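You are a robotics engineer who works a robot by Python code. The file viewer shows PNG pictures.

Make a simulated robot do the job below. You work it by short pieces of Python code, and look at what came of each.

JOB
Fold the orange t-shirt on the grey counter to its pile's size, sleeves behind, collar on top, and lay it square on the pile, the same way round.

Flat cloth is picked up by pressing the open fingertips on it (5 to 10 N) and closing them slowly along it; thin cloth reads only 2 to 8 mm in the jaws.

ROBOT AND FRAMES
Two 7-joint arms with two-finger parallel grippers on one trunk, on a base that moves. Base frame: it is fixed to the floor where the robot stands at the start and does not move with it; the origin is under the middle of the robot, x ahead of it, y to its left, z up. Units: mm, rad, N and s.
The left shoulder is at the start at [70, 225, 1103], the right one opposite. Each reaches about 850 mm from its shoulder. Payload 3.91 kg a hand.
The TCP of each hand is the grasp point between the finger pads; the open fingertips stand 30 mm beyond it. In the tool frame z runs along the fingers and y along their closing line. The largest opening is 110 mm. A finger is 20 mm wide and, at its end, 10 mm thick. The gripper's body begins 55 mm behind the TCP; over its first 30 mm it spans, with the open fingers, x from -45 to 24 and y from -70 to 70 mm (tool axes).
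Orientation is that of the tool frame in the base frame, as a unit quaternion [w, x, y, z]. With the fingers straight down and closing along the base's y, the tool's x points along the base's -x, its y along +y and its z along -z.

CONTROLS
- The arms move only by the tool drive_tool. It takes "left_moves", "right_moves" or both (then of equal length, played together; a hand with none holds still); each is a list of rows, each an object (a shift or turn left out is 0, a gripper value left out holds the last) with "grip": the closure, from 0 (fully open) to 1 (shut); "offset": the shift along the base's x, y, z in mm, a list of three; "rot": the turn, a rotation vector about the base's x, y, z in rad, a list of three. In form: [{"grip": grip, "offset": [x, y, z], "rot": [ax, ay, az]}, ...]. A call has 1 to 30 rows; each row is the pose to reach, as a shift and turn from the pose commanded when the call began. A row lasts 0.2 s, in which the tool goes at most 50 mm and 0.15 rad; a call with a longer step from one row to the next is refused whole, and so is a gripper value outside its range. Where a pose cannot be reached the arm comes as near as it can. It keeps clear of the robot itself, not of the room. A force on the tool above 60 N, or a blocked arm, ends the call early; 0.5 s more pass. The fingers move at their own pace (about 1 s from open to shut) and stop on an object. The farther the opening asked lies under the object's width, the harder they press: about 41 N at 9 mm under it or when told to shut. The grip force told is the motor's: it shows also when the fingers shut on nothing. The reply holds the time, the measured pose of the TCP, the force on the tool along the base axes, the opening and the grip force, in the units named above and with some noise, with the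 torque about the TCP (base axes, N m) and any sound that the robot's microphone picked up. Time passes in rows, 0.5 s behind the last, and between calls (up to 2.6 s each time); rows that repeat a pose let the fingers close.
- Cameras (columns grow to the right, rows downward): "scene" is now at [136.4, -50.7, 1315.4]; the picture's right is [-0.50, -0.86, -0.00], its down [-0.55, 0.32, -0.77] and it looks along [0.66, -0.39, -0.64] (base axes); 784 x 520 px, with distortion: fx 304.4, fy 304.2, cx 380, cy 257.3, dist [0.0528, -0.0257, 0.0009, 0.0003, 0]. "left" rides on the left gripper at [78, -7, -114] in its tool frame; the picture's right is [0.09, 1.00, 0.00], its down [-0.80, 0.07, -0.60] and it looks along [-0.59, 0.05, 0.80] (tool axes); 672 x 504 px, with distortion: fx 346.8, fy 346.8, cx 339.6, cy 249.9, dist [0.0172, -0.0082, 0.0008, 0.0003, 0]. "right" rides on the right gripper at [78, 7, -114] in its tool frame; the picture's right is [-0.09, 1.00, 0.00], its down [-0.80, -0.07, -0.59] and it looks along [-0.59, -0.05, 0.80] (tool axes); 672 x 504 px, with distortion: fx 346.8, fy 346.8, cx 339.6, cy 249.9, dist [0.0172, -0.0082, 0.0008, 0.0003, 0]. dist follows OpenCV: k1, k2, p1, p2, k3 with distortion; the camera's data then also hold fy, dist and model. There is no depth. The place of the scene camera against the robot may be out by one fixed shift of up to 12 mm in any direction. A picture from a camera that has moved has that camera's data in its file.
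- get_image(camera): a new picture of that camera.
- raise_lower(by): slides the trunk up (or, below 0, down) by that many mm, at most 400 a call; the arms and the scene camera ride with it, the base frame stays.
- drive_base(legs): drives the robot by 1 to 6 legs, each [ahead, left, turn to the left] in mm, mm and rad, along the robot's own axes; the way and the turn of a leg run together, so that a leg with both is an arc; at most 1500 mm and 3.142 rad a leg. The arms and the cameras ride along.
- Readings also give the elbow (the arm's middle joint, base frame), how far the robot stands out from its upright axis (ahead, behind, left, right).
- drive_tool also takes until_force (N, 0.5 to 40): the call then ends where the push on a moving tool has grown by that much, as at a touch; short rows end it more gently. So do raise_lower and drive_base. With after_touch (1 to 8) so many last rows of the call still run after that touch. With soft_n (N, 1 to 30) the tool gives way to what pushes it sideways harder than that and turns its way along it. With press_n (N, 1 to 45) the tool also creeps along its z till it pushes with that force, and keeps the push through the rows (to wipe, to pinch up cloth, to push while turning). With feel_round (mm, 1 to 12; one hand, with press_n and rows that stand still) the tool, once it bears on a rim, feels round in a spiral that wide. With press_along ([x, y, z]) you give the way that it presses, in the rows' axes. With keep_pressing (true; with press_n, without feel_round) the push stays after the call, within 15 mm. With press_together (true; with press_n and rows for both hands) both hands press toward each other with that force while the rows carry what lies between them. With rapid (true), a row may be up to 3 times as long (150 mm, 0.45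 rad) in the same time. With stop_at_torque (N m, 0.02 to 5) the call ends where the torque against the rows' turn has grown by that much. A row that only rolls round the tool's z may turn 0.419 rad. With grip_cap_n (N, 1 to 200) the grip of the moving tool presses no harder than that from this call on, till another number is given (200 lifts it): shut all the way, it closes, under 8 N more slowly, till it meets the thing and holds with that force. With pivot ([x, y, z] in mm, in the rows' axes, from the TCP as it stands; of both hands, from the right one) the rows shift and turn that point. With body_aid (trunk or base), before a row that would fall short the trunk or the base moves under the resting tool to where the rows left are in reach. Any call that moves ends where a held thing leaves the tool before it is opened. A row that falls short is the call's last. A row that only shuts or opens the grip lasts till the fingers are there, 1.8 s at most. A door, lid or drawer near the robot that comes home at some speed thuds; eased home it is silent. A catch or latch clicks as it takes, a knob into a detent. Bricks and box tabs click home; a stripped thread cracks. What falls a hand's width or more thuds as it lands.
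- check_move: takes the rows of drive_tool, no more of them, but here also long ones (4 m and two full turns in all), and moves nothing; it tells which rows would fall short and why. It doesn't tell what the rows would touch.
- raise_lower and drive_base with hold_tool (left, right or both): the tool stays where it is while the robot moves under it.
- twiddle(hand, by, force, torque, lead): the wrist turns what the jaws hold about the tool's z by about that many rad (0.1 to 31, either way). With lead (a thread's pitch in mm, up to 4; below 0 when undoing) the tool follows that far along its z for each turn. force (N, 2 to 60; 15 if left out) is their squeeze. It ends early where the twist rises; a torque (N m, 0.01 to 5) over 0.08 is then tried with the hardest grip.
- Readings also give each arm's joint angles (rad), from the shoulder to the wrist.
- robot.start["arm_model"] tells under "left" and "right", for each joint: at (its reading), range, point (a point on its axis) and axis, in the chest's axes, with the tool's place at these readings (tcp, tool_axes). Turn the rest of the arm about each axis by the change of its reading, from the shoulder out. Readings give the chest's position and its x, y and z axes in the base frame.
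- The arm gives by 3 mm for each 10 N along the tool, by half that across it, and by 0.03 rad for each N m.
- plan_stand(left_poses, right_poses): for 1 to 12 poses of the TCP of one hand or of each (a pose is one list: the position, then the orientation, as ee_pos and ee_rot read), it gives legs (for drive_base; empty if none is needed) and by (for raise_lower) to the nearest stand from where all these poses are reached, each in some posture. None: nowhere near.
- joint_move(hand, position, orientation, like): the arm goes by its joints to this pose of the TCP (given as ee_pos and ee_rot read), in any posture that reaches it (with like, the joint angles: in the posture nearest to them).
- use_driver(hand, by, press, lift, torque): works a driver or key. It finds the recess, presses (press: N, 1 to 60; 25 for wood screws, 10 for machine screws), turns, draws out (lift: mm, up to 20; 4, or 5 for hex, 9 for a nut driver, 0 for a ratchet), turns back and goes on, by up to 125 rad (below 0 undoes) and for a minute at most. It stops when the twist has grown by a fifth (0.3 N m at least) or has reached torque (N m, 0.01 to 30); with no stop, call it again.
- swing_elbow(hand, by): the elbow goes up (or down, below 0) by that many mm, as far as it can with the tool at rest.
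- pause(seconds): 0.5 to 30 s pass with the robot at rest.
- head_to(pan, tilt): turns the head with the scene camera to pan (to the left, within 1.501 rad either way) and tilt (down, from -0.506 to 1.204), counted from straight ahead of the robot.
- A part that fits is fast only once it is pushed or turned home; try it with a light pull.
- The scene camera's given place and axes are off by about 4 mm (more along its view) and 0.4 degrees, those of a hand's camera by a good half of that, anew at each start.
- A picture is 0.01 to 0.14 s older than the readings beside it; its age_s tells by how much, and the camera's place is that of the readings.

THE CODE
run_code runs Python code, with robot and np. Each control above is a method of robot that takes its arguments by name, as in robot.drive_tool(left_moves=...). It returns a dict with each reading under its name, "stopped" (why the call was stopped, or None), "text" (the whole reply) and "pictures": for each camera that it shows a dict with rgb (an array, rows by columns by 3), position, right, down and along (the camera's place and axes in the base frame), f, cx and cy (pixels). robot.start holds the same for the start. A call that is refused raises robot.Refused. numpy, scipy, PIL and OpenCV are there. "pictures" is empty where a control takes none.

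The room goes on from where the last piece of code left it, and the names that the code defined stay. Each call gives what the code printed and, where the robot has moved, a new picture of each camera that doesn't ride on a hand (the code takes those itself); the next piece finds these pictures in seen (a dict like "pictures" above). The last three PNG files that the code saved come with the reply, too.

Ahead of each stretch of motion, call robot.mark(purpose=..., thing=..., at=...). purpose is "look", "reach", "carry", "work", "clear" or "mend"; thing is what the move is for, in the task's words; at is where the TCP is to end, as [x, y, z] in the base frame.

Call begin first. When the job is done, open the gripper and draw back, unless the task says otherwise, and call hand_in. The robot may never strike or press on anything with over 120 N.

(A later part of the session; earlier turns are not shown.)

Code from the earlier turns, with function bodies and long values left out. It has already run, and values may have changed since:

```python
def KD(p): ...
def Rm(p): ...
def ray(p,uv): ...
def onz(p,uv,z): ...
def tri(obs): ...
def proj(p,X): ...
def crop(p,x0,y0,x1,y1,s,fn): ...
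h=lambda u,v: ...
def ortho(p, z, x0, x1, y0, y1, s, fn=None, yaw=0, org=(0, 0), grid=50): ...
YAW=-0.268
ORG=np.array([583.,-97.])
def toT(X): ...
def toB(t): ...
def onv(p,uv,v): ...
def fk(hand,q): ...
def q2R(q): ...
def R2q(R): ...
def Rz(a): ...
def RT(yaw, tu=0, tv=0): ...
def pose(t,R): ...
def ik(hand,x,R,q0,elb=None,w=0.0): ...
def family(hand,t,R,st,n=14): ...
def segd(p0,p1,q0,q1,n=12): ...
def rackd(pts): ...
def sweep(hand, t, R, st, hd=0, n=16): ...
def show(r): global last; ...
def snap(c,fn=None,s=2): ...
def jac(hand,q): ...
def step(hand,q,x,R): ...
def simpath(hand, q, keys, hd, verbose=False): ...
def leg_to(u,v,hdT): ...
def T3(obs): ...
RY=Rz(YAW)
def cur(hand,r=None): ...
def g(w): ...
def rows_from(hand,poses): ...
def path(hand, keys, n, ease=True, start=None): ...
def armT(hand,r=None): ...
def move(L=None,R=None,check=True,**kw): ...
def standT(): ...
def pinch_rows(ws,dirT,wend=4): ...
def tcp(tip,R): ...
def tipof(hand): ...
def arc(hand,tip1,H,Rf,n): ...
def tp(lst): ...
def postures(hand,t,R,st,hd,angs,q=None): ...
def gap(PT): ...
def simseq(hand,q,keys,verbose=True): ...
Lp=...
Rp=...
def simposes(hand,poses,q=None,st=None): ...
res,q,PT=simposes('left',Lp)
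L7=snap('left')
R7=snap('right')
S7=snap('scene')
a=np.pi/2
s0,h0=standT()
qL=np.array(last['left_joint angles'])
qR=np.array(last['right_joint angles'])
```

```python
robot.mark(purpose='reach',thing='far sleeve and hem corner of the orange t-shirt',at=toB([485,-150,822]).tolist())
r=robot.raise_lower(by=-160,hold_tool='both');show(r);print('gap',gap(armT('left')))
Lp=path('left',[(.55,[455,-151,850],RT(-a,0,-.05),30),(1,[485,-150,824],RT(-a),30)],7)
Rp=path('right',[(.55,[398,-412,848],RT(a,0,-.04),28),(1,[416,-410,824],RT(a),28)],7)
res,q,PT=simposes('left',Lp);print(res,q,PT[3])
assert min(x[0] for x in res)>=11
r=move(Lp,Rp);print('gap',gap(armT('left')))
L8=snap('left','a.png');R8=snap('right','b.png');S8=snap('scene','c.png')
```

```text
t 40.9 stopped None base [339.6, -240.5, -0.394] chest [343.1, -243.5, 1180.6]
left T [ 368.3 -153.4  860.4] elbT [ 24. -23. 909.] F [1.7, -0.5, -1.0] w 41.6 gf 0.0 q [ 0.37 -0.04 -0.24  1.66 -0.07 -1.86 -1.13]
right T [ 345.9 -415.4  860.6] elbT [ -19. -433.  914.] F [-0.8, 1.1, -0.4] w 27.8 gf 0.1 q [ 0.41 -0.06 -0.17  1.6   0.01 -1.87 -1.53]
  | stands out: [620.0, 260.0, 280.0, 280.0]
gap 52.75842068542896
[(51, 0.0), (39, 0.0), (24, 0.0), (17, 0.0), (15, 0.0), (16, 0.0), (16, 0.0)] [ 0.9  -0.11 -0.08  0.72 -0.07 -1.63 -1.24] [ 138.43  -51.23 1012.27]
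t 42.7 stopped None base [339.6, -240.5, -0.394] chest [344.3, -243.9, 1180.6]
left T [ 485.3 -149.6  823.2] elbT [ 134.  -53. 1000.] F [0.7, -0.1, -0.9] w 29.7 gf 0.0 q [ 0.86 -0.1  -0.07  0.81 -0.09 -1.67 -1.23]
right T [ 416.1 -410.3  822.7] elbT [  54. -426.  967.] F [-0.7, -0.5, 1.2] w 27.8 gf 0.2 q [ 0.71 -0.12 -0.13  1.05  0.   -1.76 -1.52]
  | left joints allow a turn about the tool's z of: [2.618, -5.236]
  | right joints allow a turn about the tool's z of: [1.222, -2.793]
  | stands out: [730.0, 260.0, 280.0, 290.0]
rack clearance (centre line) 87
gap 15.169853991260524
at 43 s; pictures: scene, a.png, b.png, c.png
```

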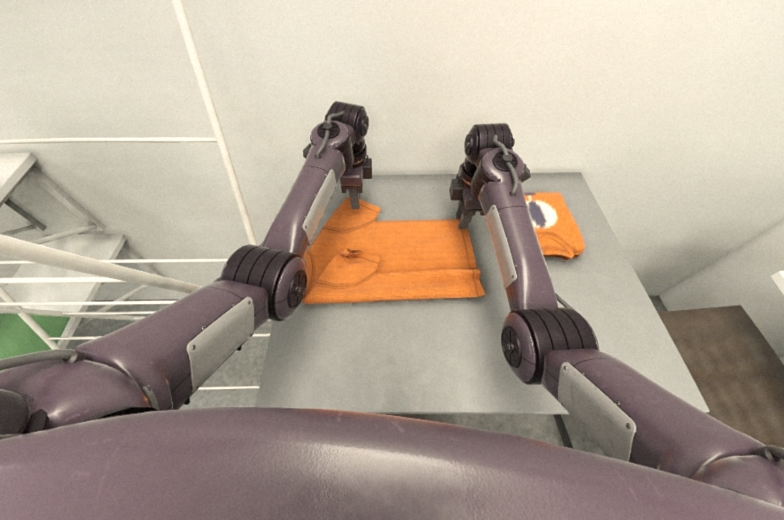

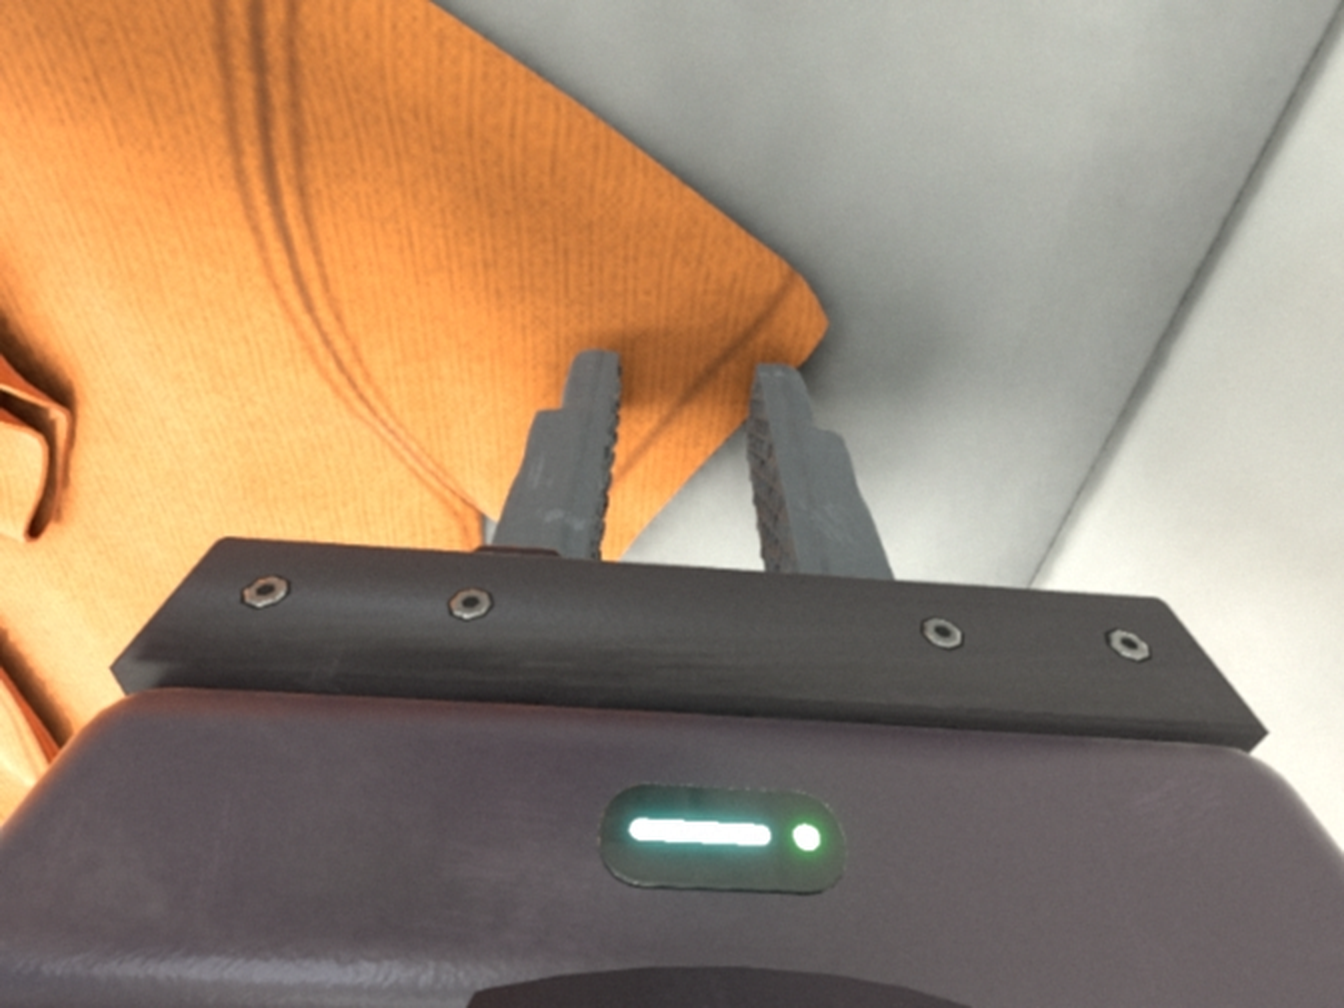

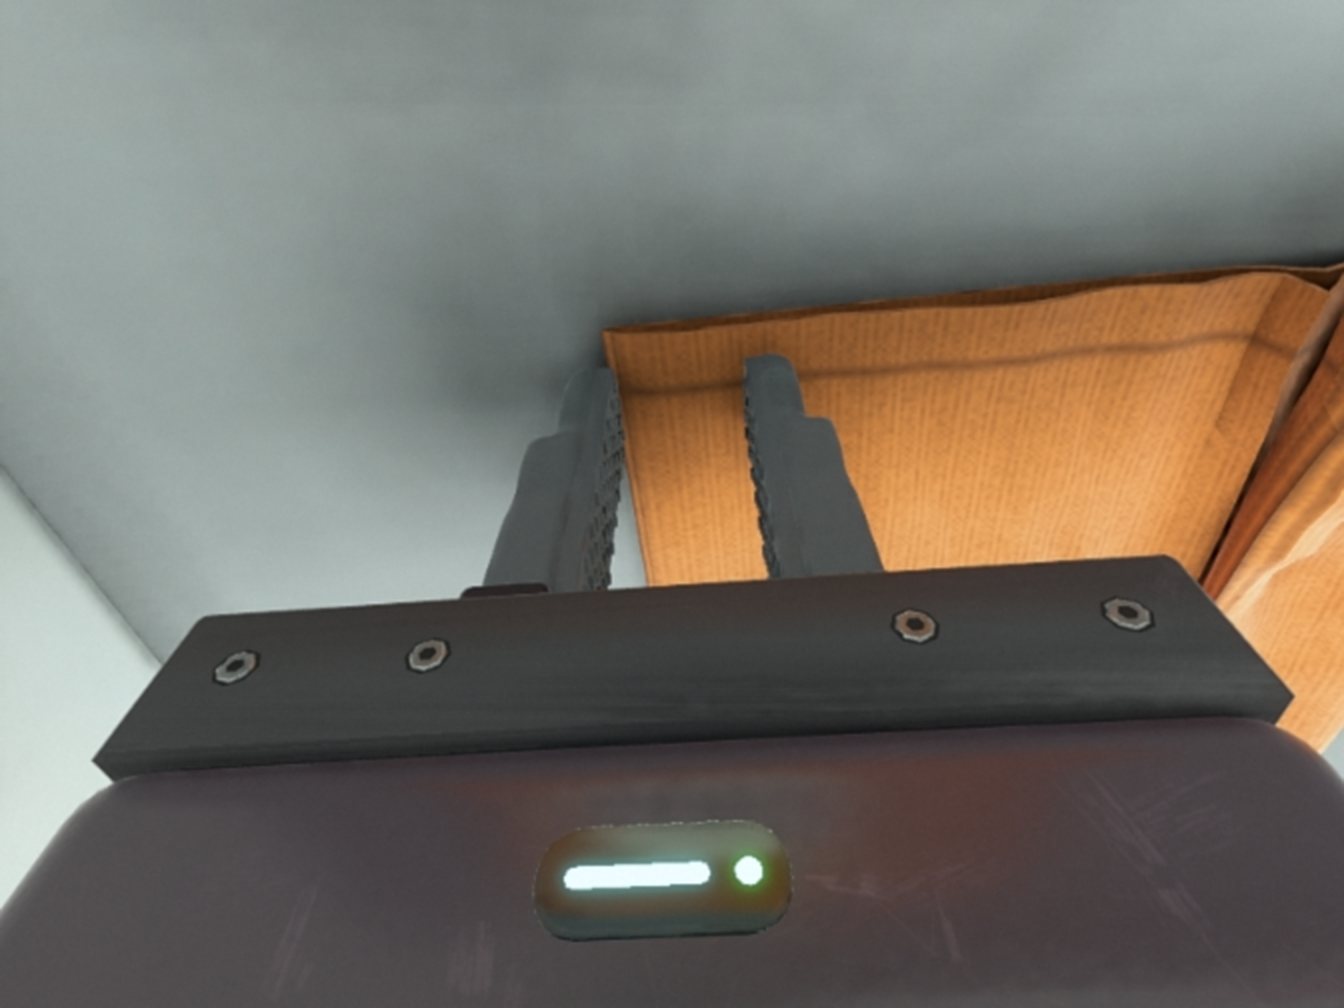

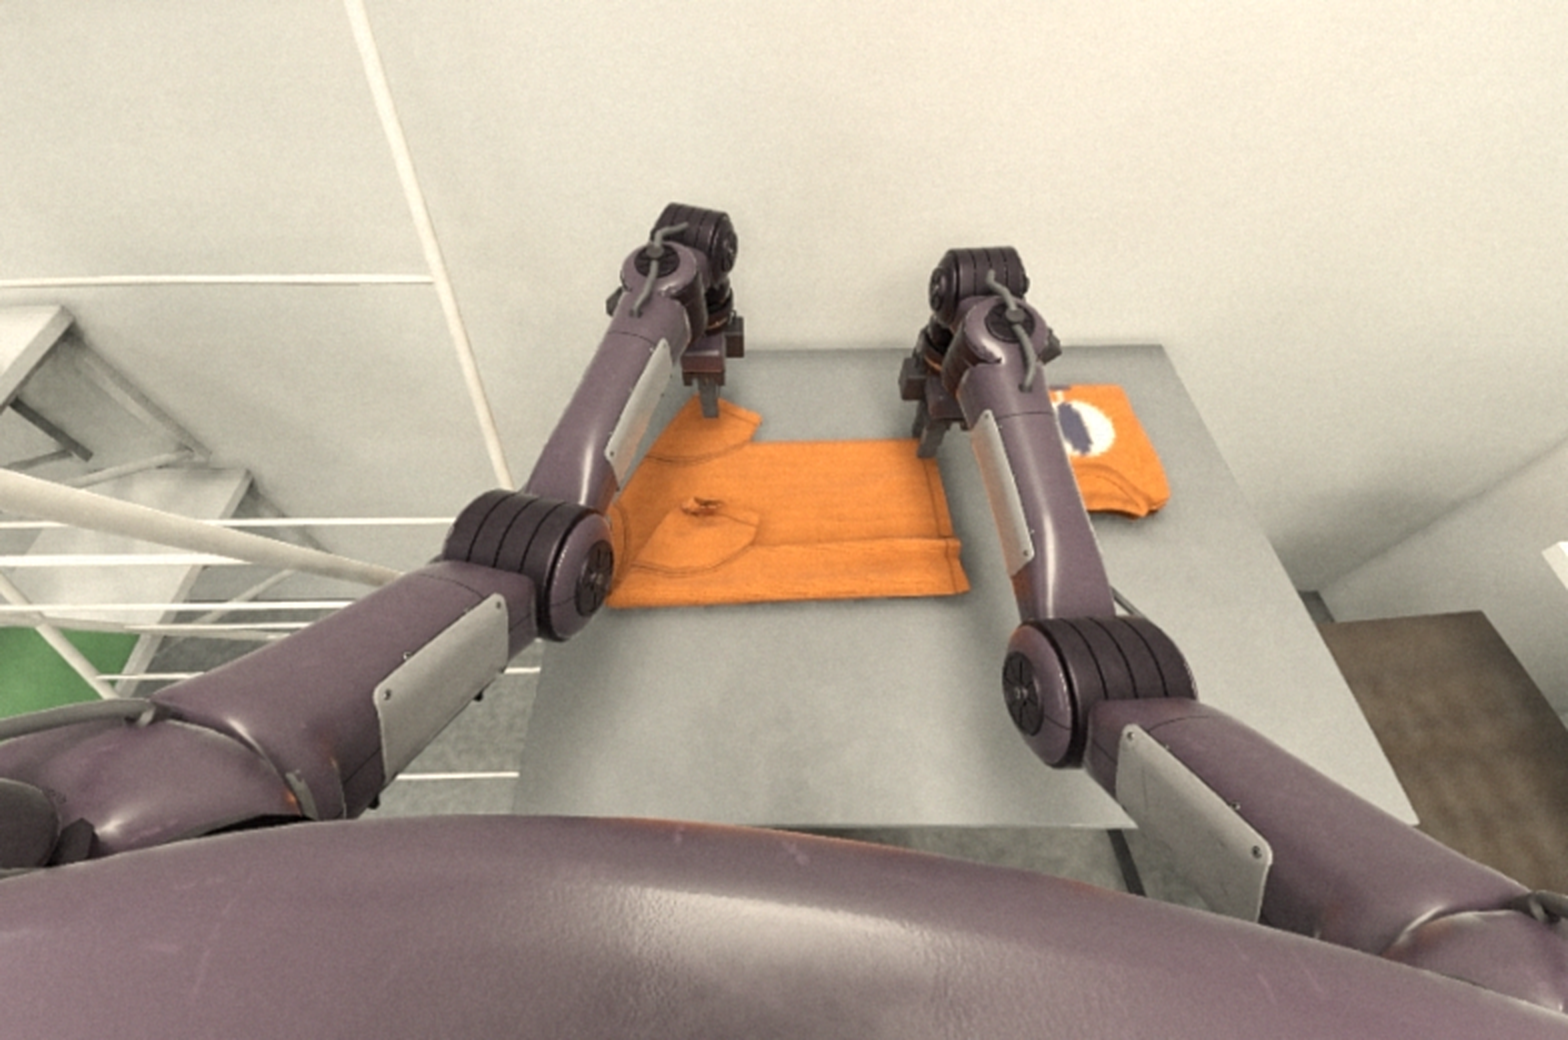

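```python
robot.mark(purpose='work',thing='pinch the far side of the orange t-shirt',at=toB([472,-149,813]).tolist())
def off(t): return [float(x) for x in RY@np.array(t,float)]
r=robot.drive_tool(left_moves=[{'offset':off([0,1,-3])},{'offset':off([0,1,-5])},{'offset':off([0,1,-5])}],right_moves=[{'offset':off([-2,0,-3])},{'offset':off([-2,0,-5])},{'offset':off([-2,0,-5])}],press_n=7);show(r)
assert r['left_ee_pos'][2]<816 and r['right_ee_pos'][2]<816
Lr=pinch_rows([30,30,26,22,17,12,0,0,0],[-1,0,0])
Rr=pinch_rows([28,28,24,20,16,12,0,0,0],[-1,0,0])
r=robot.drive_tool(left_moves=Lr,right_moves=Rr,press_n=7);show(r)
L9=snap('left','a.png');R9=snap('right','b.png')
```

```text
t 43.7 stopped None base [339.6, -240.5, -0.394] chest [343.0, -243.4, 1180.8]
left T [ 485.8 -149.2  812.6] elbT [ 134.  -51. 1001.] F [0.4, 1.2, 7.0] w 29.7 gf 0.1 q [ 0.86 -0.1  -0.08  0.78 -0.09 -1.63 -1.23]
right T [ 413.  -409.8  815.4] elbT [  51. -427.  965.] F [-1.0, -0.6, 0.2] w 27.8 gf 0.1 q [ 0.69 -0.12 -0.14  1.04  0.   -1.74 -1.52]
  | left joints allow a turn about the tool's z of: [2.618, -5.236]
  | right joints allow a turn about the tool's z of: [1.396, -2.793]
  | stands out: [730.0, 260.0, 280.0, 290.0]
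t 45.8 stopped None base [339.7, -240.5, -0.394] chest [342.7, -243.1, 1180.7]
left T [ 473.3 -149.2  812.6] elbT [123. -50. 986.] F [2.6, 0.2, 4.6] w 4.1 gf 10.2 q [ 0.79 -0.1  -0.08  0.88 -0.09 -1.67 -1.22]
right T [ 402.  -409.5  812.9] elbT [  40. -427.  955.] F [1.1, 1.2, 6.5] w 3.5 gf 40.9 q [ 0.65 -0.11 -0.14  1.11 -0.   -1.76 -1.52]
  | left joints allow a turn about the tool's z of: [2.793, -5.411]
  | right joints allow a turn about the tool's z of: [1.222, -2.793]
  | stands out: [720.0, 260.0, 280.0, 280.0]
at 46 s; pictures: scene, a.png, b.png
```

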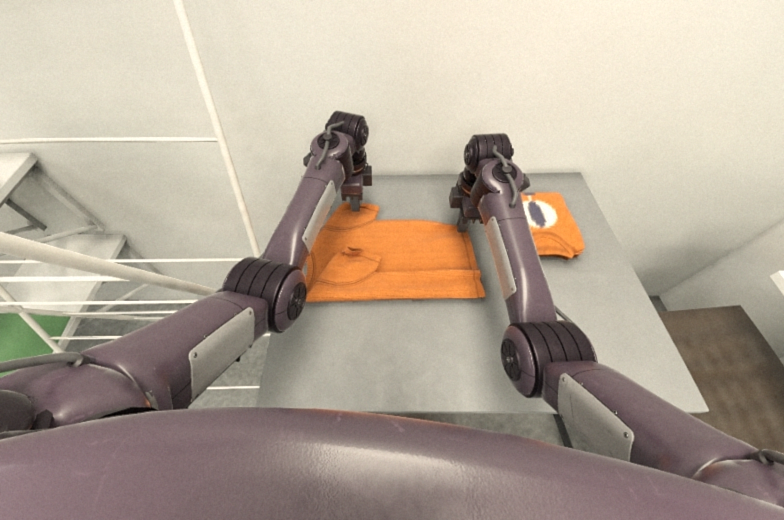

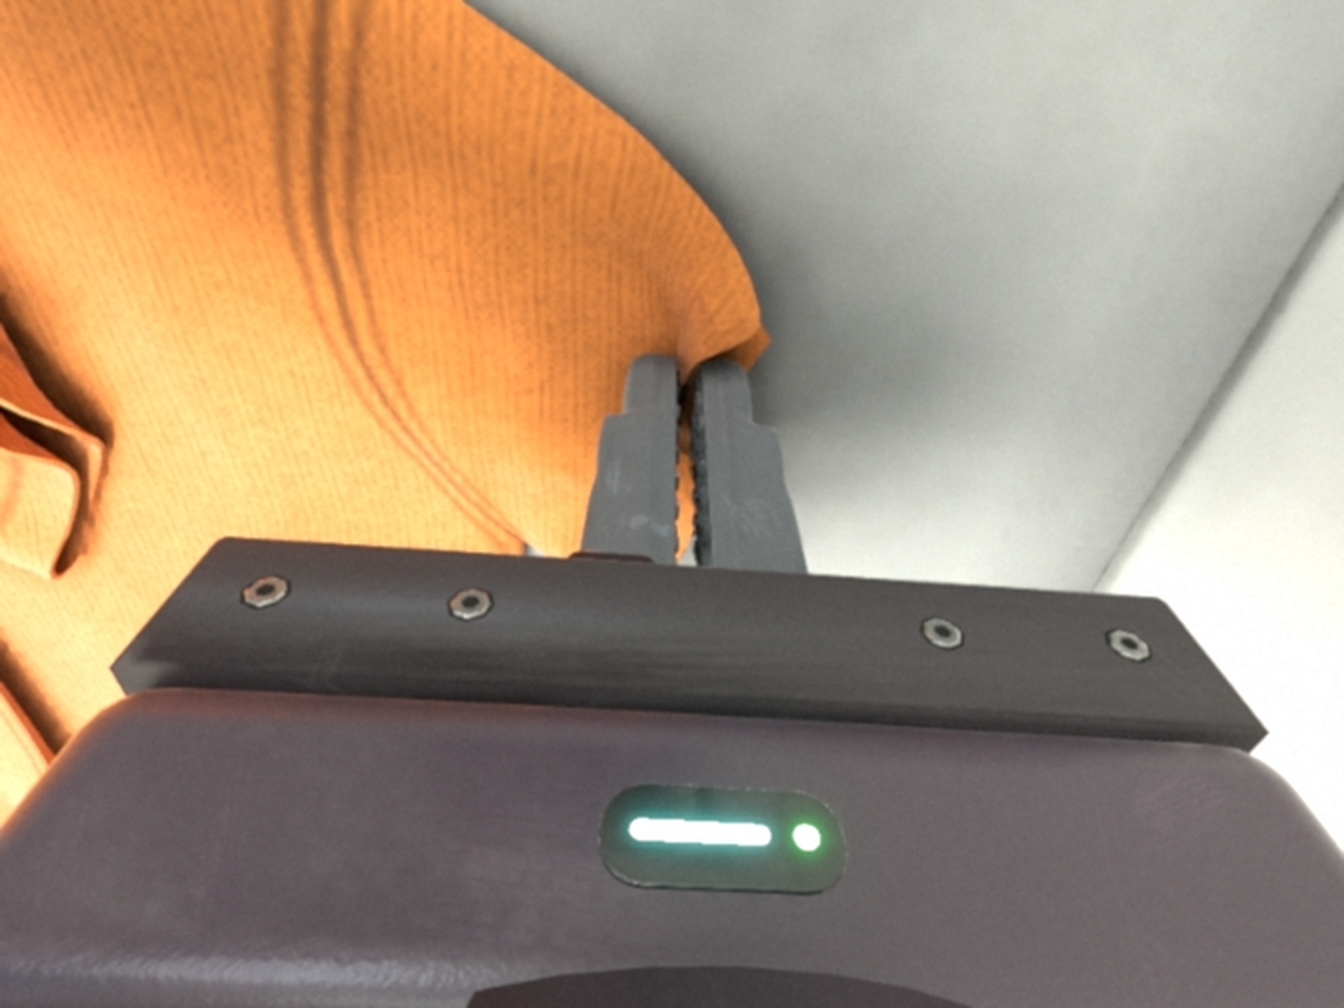

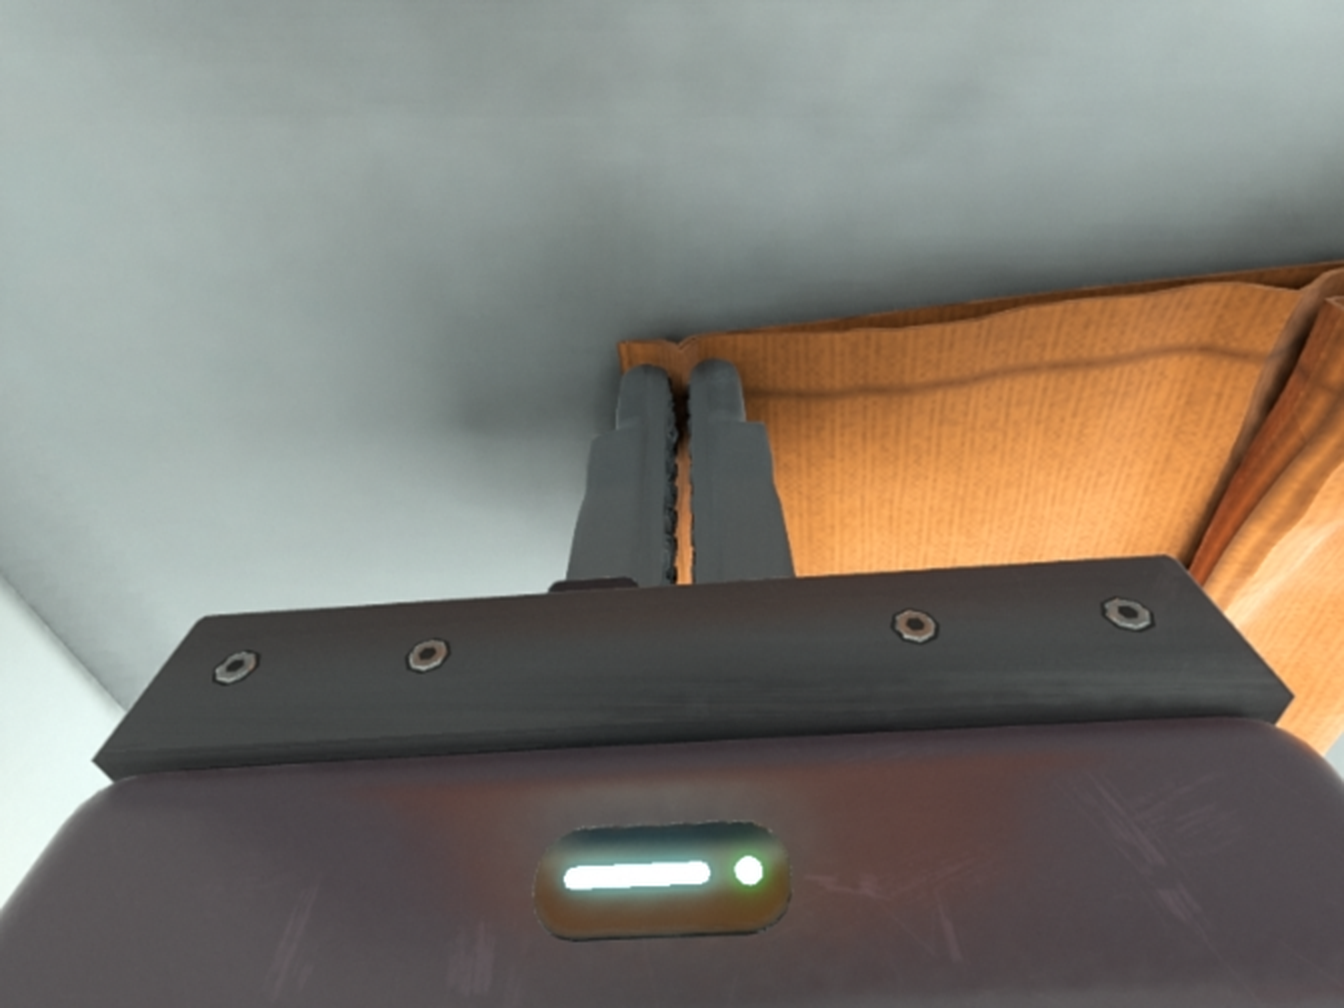

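```python
Lp=arc('left',[278,-149,800],80,lambda s:RT(-a,0,-.42*s),16)
Rp=arc('right',[344,-410,795],27,lambda s:RT(a,0,-.55*s),16)
res,q,PT=simposes('left',Lp);print(res,q,PT[3])
assert min(x[0] for x in res)>=11
robot.mark(purpose='work',thing='fold the far side of the orange t-shirt',at=toB(Lp[-1][0]).tolist())
r=move(Lp[:7],Rp[:7])
L10=snap('left','a.png');R10=snap('right','b.png')
```

```text
[(14, 0.2), (14, 0.0), (15, 0.0), (18, 0.0), (24, 0.0), (33, 0.0), (45, 0.0), (51, 0.0), (53, 0.0), (55, 0.0), (56, 0.0), (57, 0.0), (58, 0.0), (58, 0.0), (58, 0.0), (57, 0.0)] [ 0.03  0.27 -0.5   2.06 -0.09 -1.62 -0.8 ] [-65.73  80.99 889.77]
t 47.7 stopped None base [339.6, -240.5, -0.394] chest [342.5, -243.3, 1180.7]
left T [ 392.7 -148.7  892.3] elbT [ 52. -35. 925.] F [0.8, -0.7, -0.6] w 3.8 gf 9.2 q [ 0.48 -0.07 -0.18  1.59 -0.12 -1.92 -1.14]
right T [ 372.6 -410.1  839.1] elbT [ -16. -432.  916.] F [0.7, 1.2, 1.7] w 3.5 gf 41.1 q [ 0.42 -0.06 -0.18  1.52 -0.01 -1.71 -1.5 ]
  | left joints allow a turn about the tool's z of: [1.396, -0.524]
  | right joints allow a turn about the tool's z of: [1.222, -2.618]
  | stands out: [640.0, 260.0, 280.0, 280.0]
rack clearance (centre line) 106
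at 48 s; pictures: scene, a.png, b.png
```

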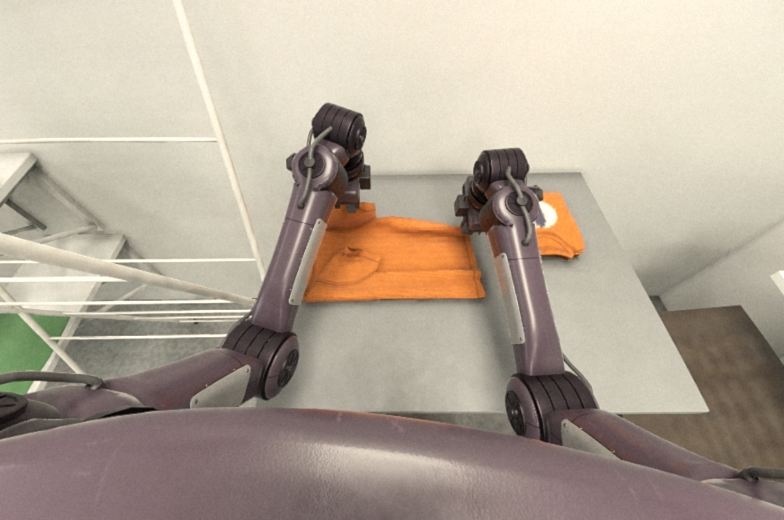

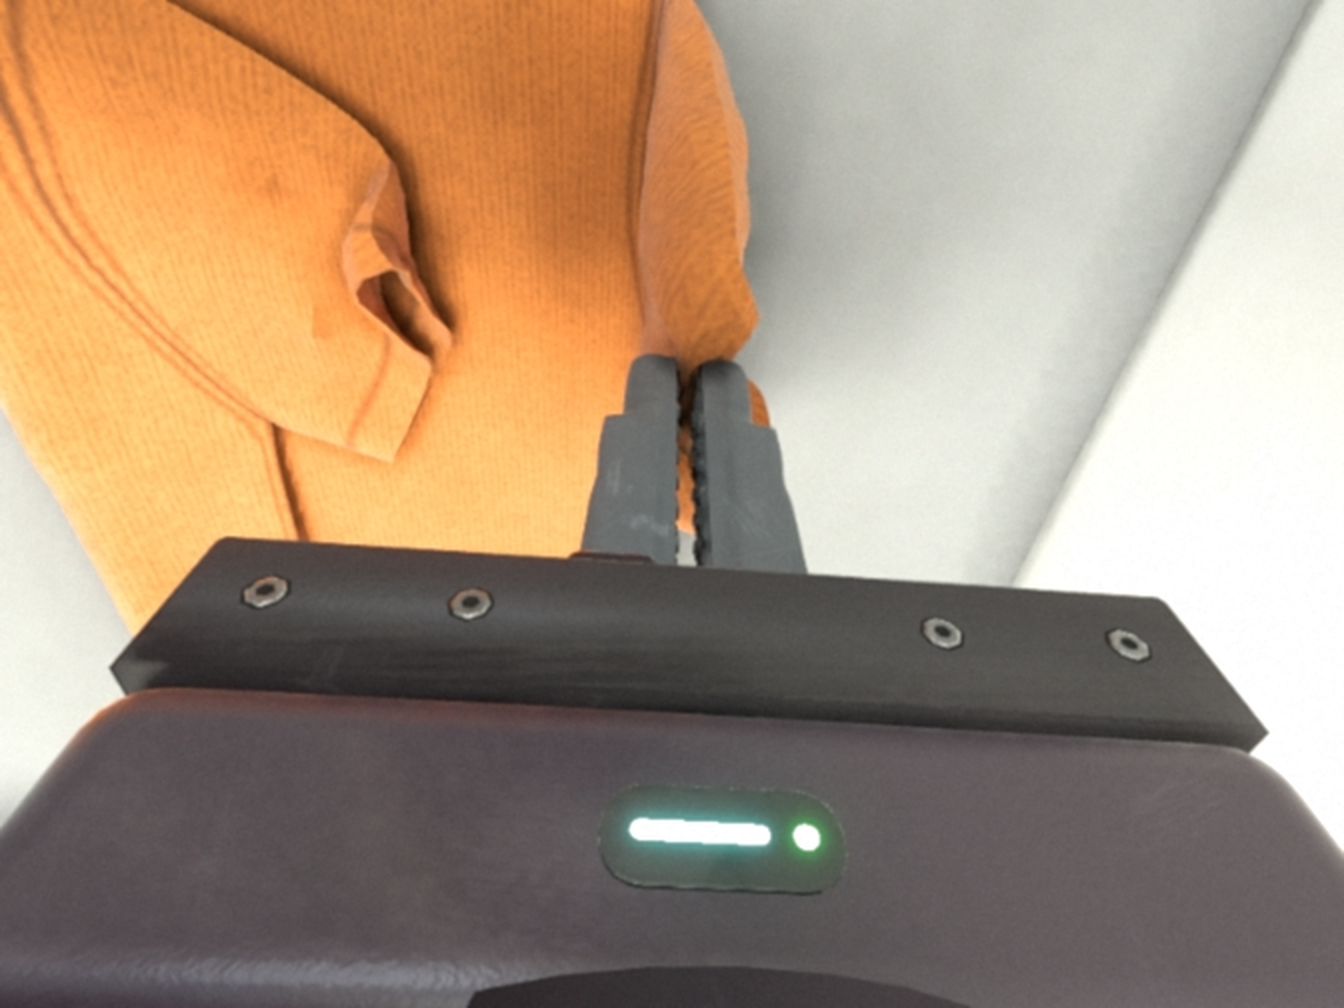

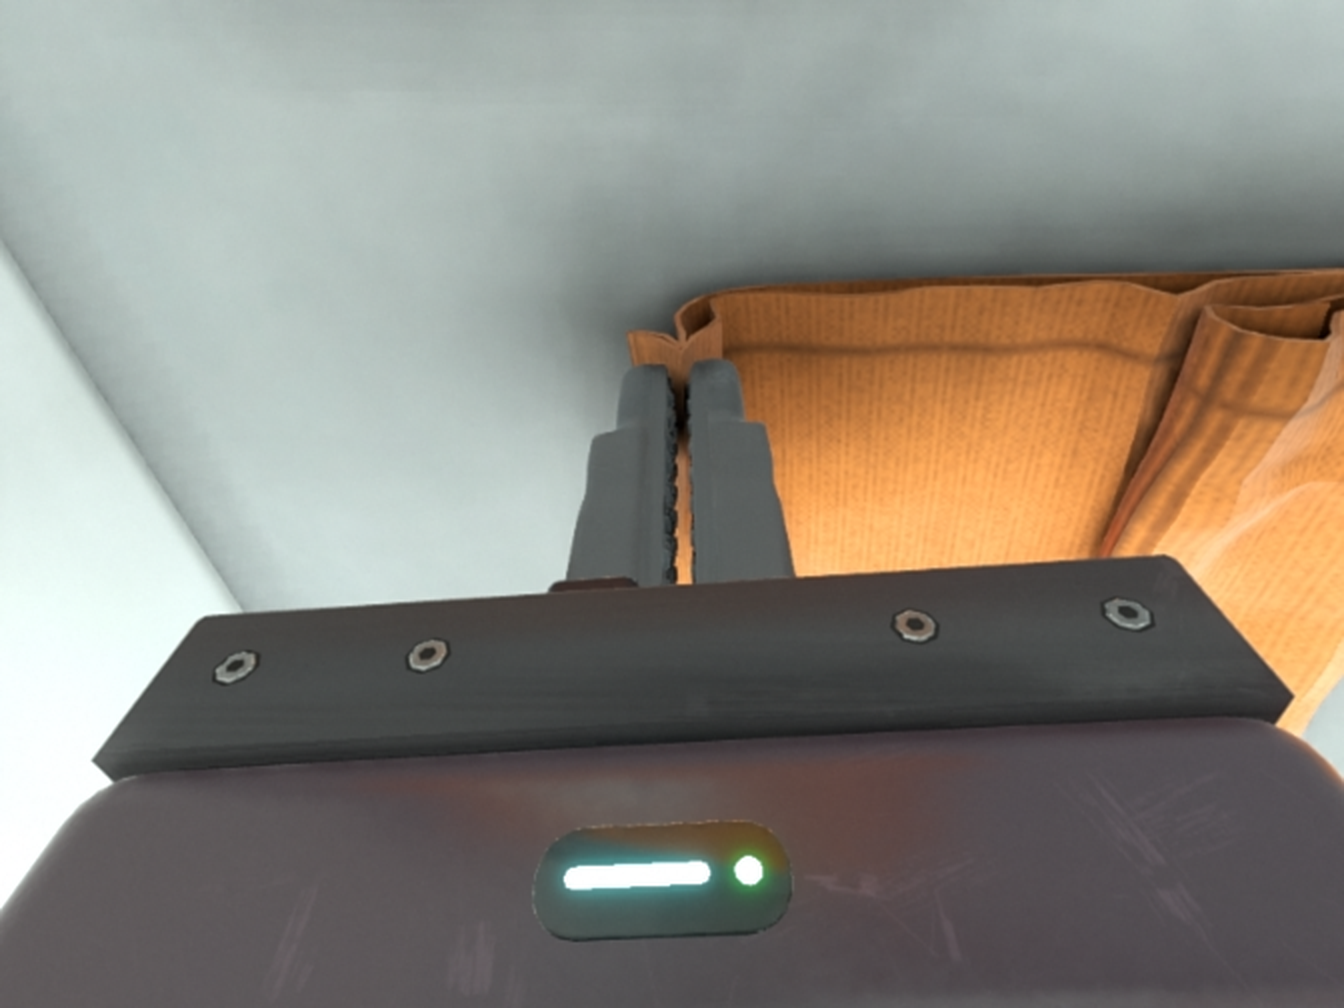

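```python
r=move(Lp[7:],Rp[7:])
L11=snap('left','a.png');R11=snap('right','b.png');S11=snap('scene')
_=ortho(S11,785,-50,620,-800,50,1.8,'c.png',yaw=YAW,org=ORG)
print(tipof('left'),tipof('right'))
```

```text
t 50.4 stopped None base [339.6, -240.5, -0.394] chest [341.6, -242.7, 1180.6]
left T [ 265.7 -148.9  827. ] elbT [-68.  82. 890.] F [0.0, 0.3, -0.7] w 3.8 gf 9.3 q [ 0.01  0.28 -0.48  2.08 -0.12 -1.62 -0.78]
right T [ 328.1 -409.6  820.5] elbT [-117. -453.  883.] F [-0.3, 2.5, 0.7] w 3.5 gf 40.9 q [ 0.08  0.06 -0.24  1.85 -0.   -1.36 -1.44]
  | left joints allow a turn about the tool's z of: [2.967, -4.712]
  | right joints allow a turn about the tool's z of: [1.571, -4.189]
  | stands out: [570.0, 260.0, 370.0, 290.0]
rack clearance (centre line) 116
[ 278.05 -148.82  799.66] [ 343.76 -409.75  794.92]
at 50 s; pictures: scene, a.png, b.png, c.png
```

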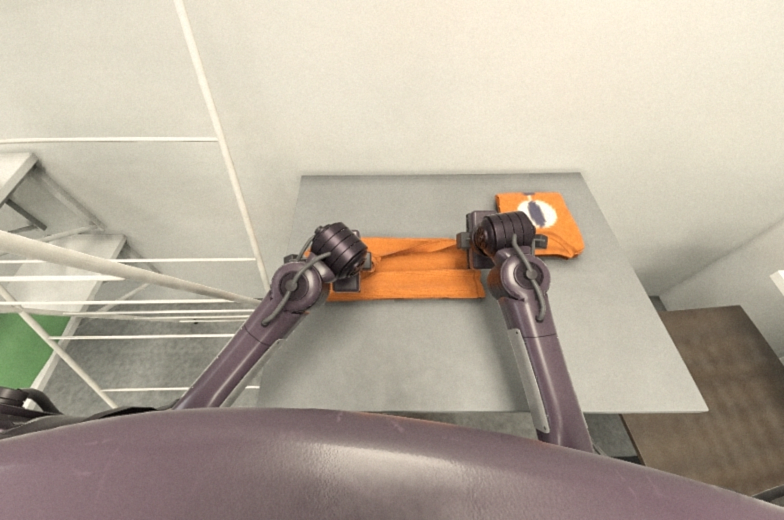

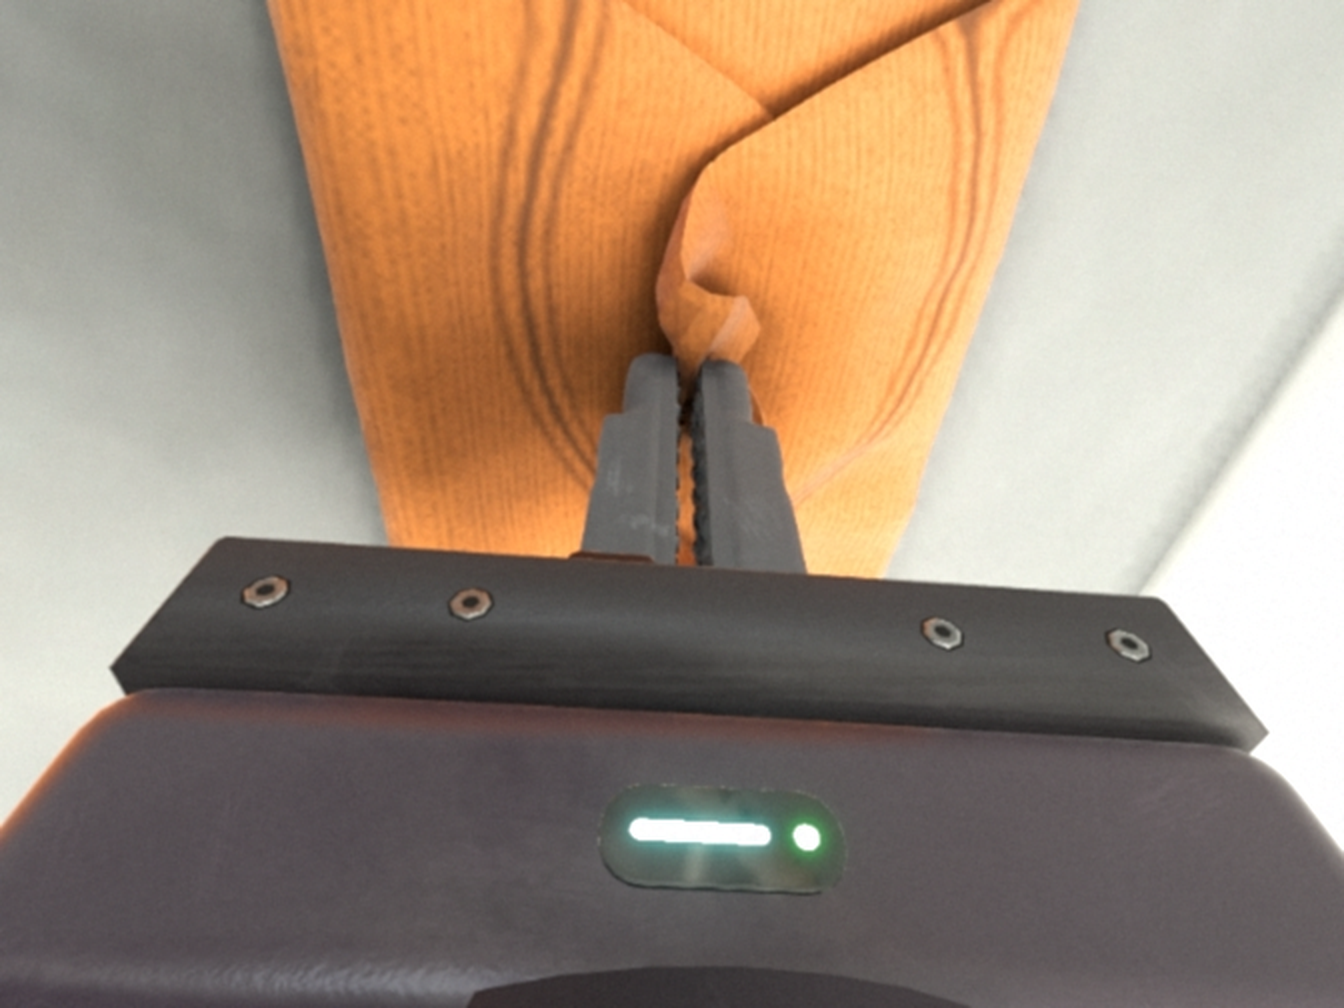

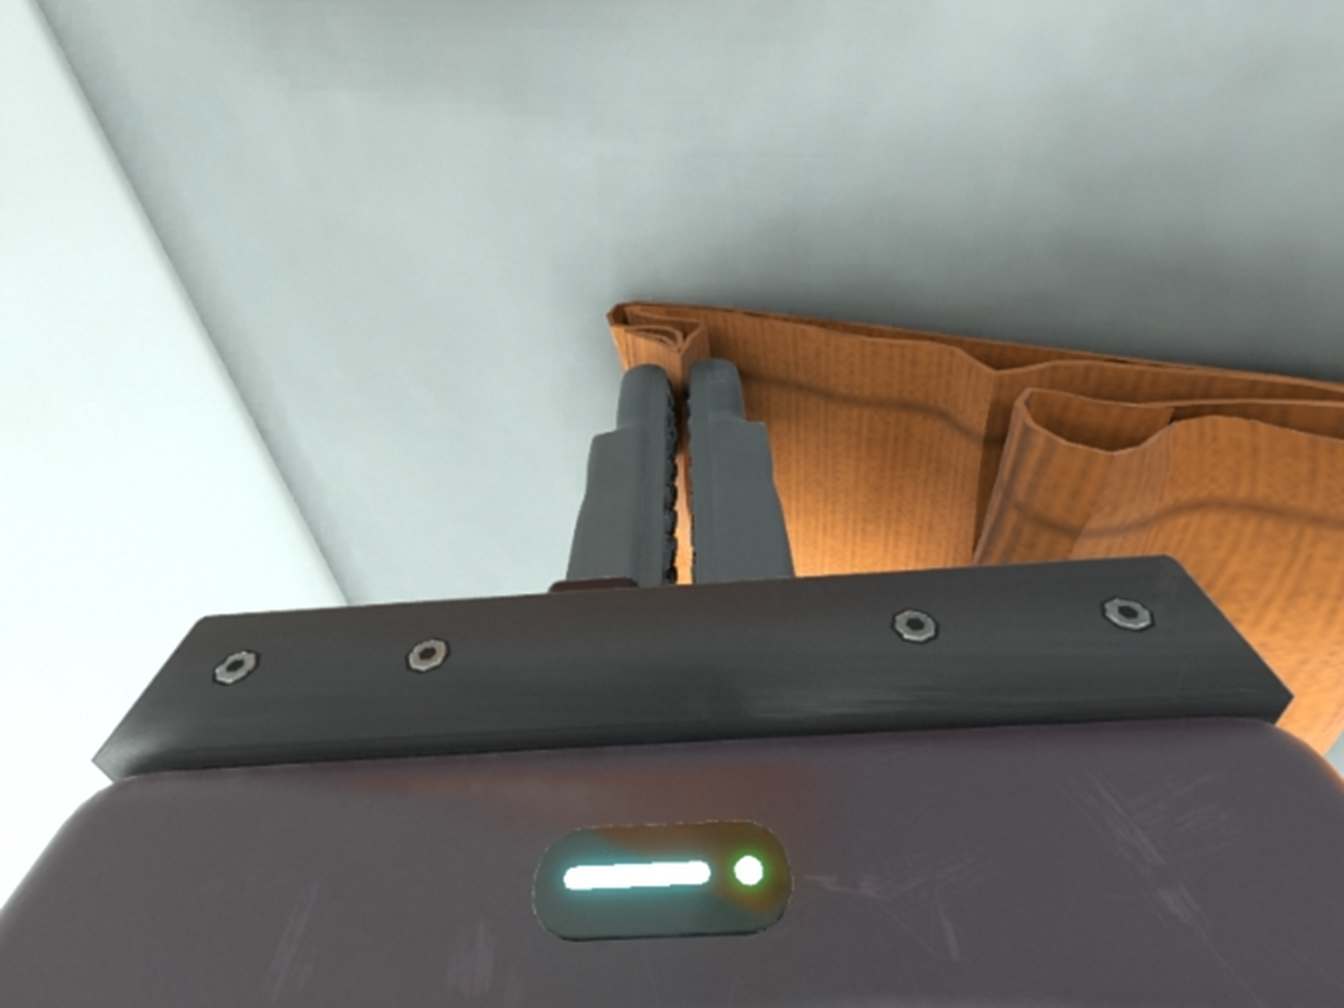

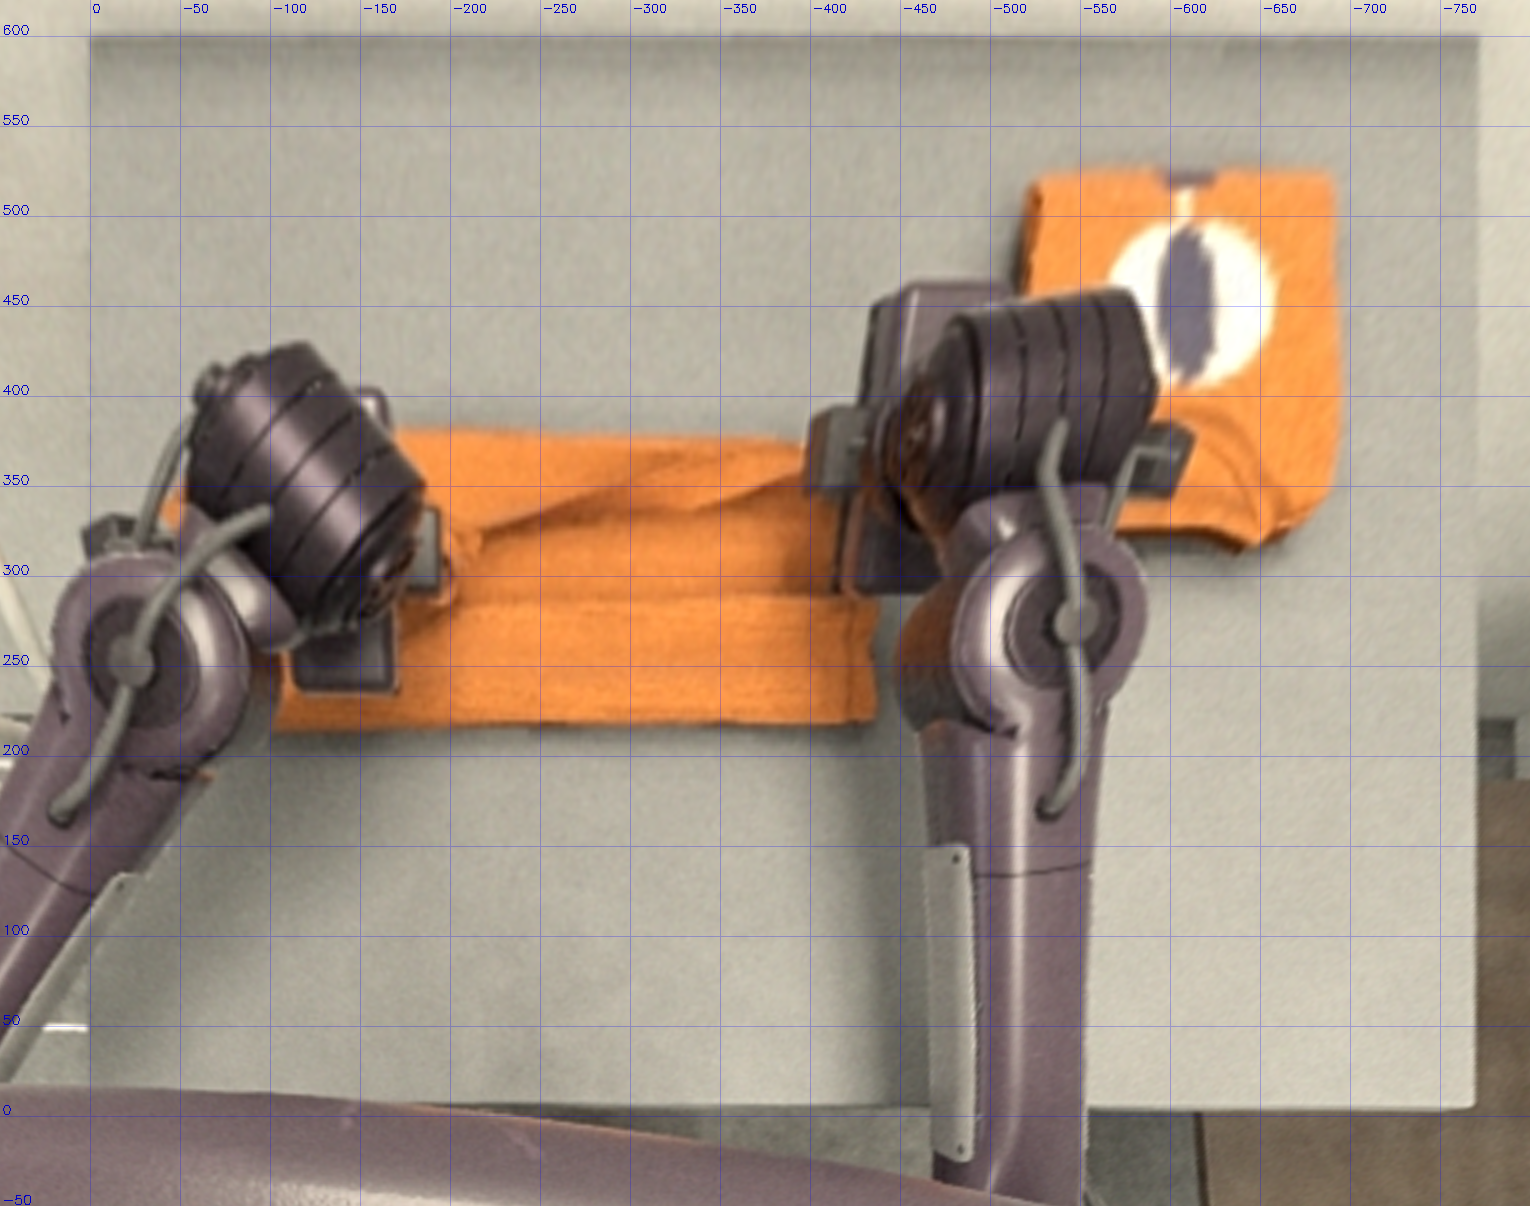

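```python
ims=[snap('scene') for i in range(6)]
S11=dict(ims[0]);S11['rgb']=np.mean([p['rgb'] for p in ims],0).astype('u1')
crop(S11,340,220,500,310,9,'a.png')
crop(R11,280,130,440,230,9,'b.png')
for n,uv,z in [('far fold',(1080,0),788),('far fold',(1000,265),788),('far fold',(886,577),788),('near',(266,0),786),('near',(389,545),786)]: print('L',n,toT(onz(L11,h(*uv),z)))
for n,uv,z in [('far fold hem',(607,316),789),('bottom',(635,301),782),('near flap',(1027,388),786)]: print('R',n,toT(onz(R11,h(*uv),z)))
```

```text
L far fold [375.08 -66.45 788.  ]
L far fold [ 380.11 -126.34  788.  ]
L far fold [ 379.29 -244.91  788.  ]
L near [209.76 -78.75 786.  ]
L near [ 210.75 -185.5   786.  ]
R far fold hem [ 366.95 -425.42  789.  ]
R bottom [ 363.23 -427.07  782.  ]
R near flap [ 273.16 -422.58  786.  ]
at 50 s; pictures: a.png, b.png
```

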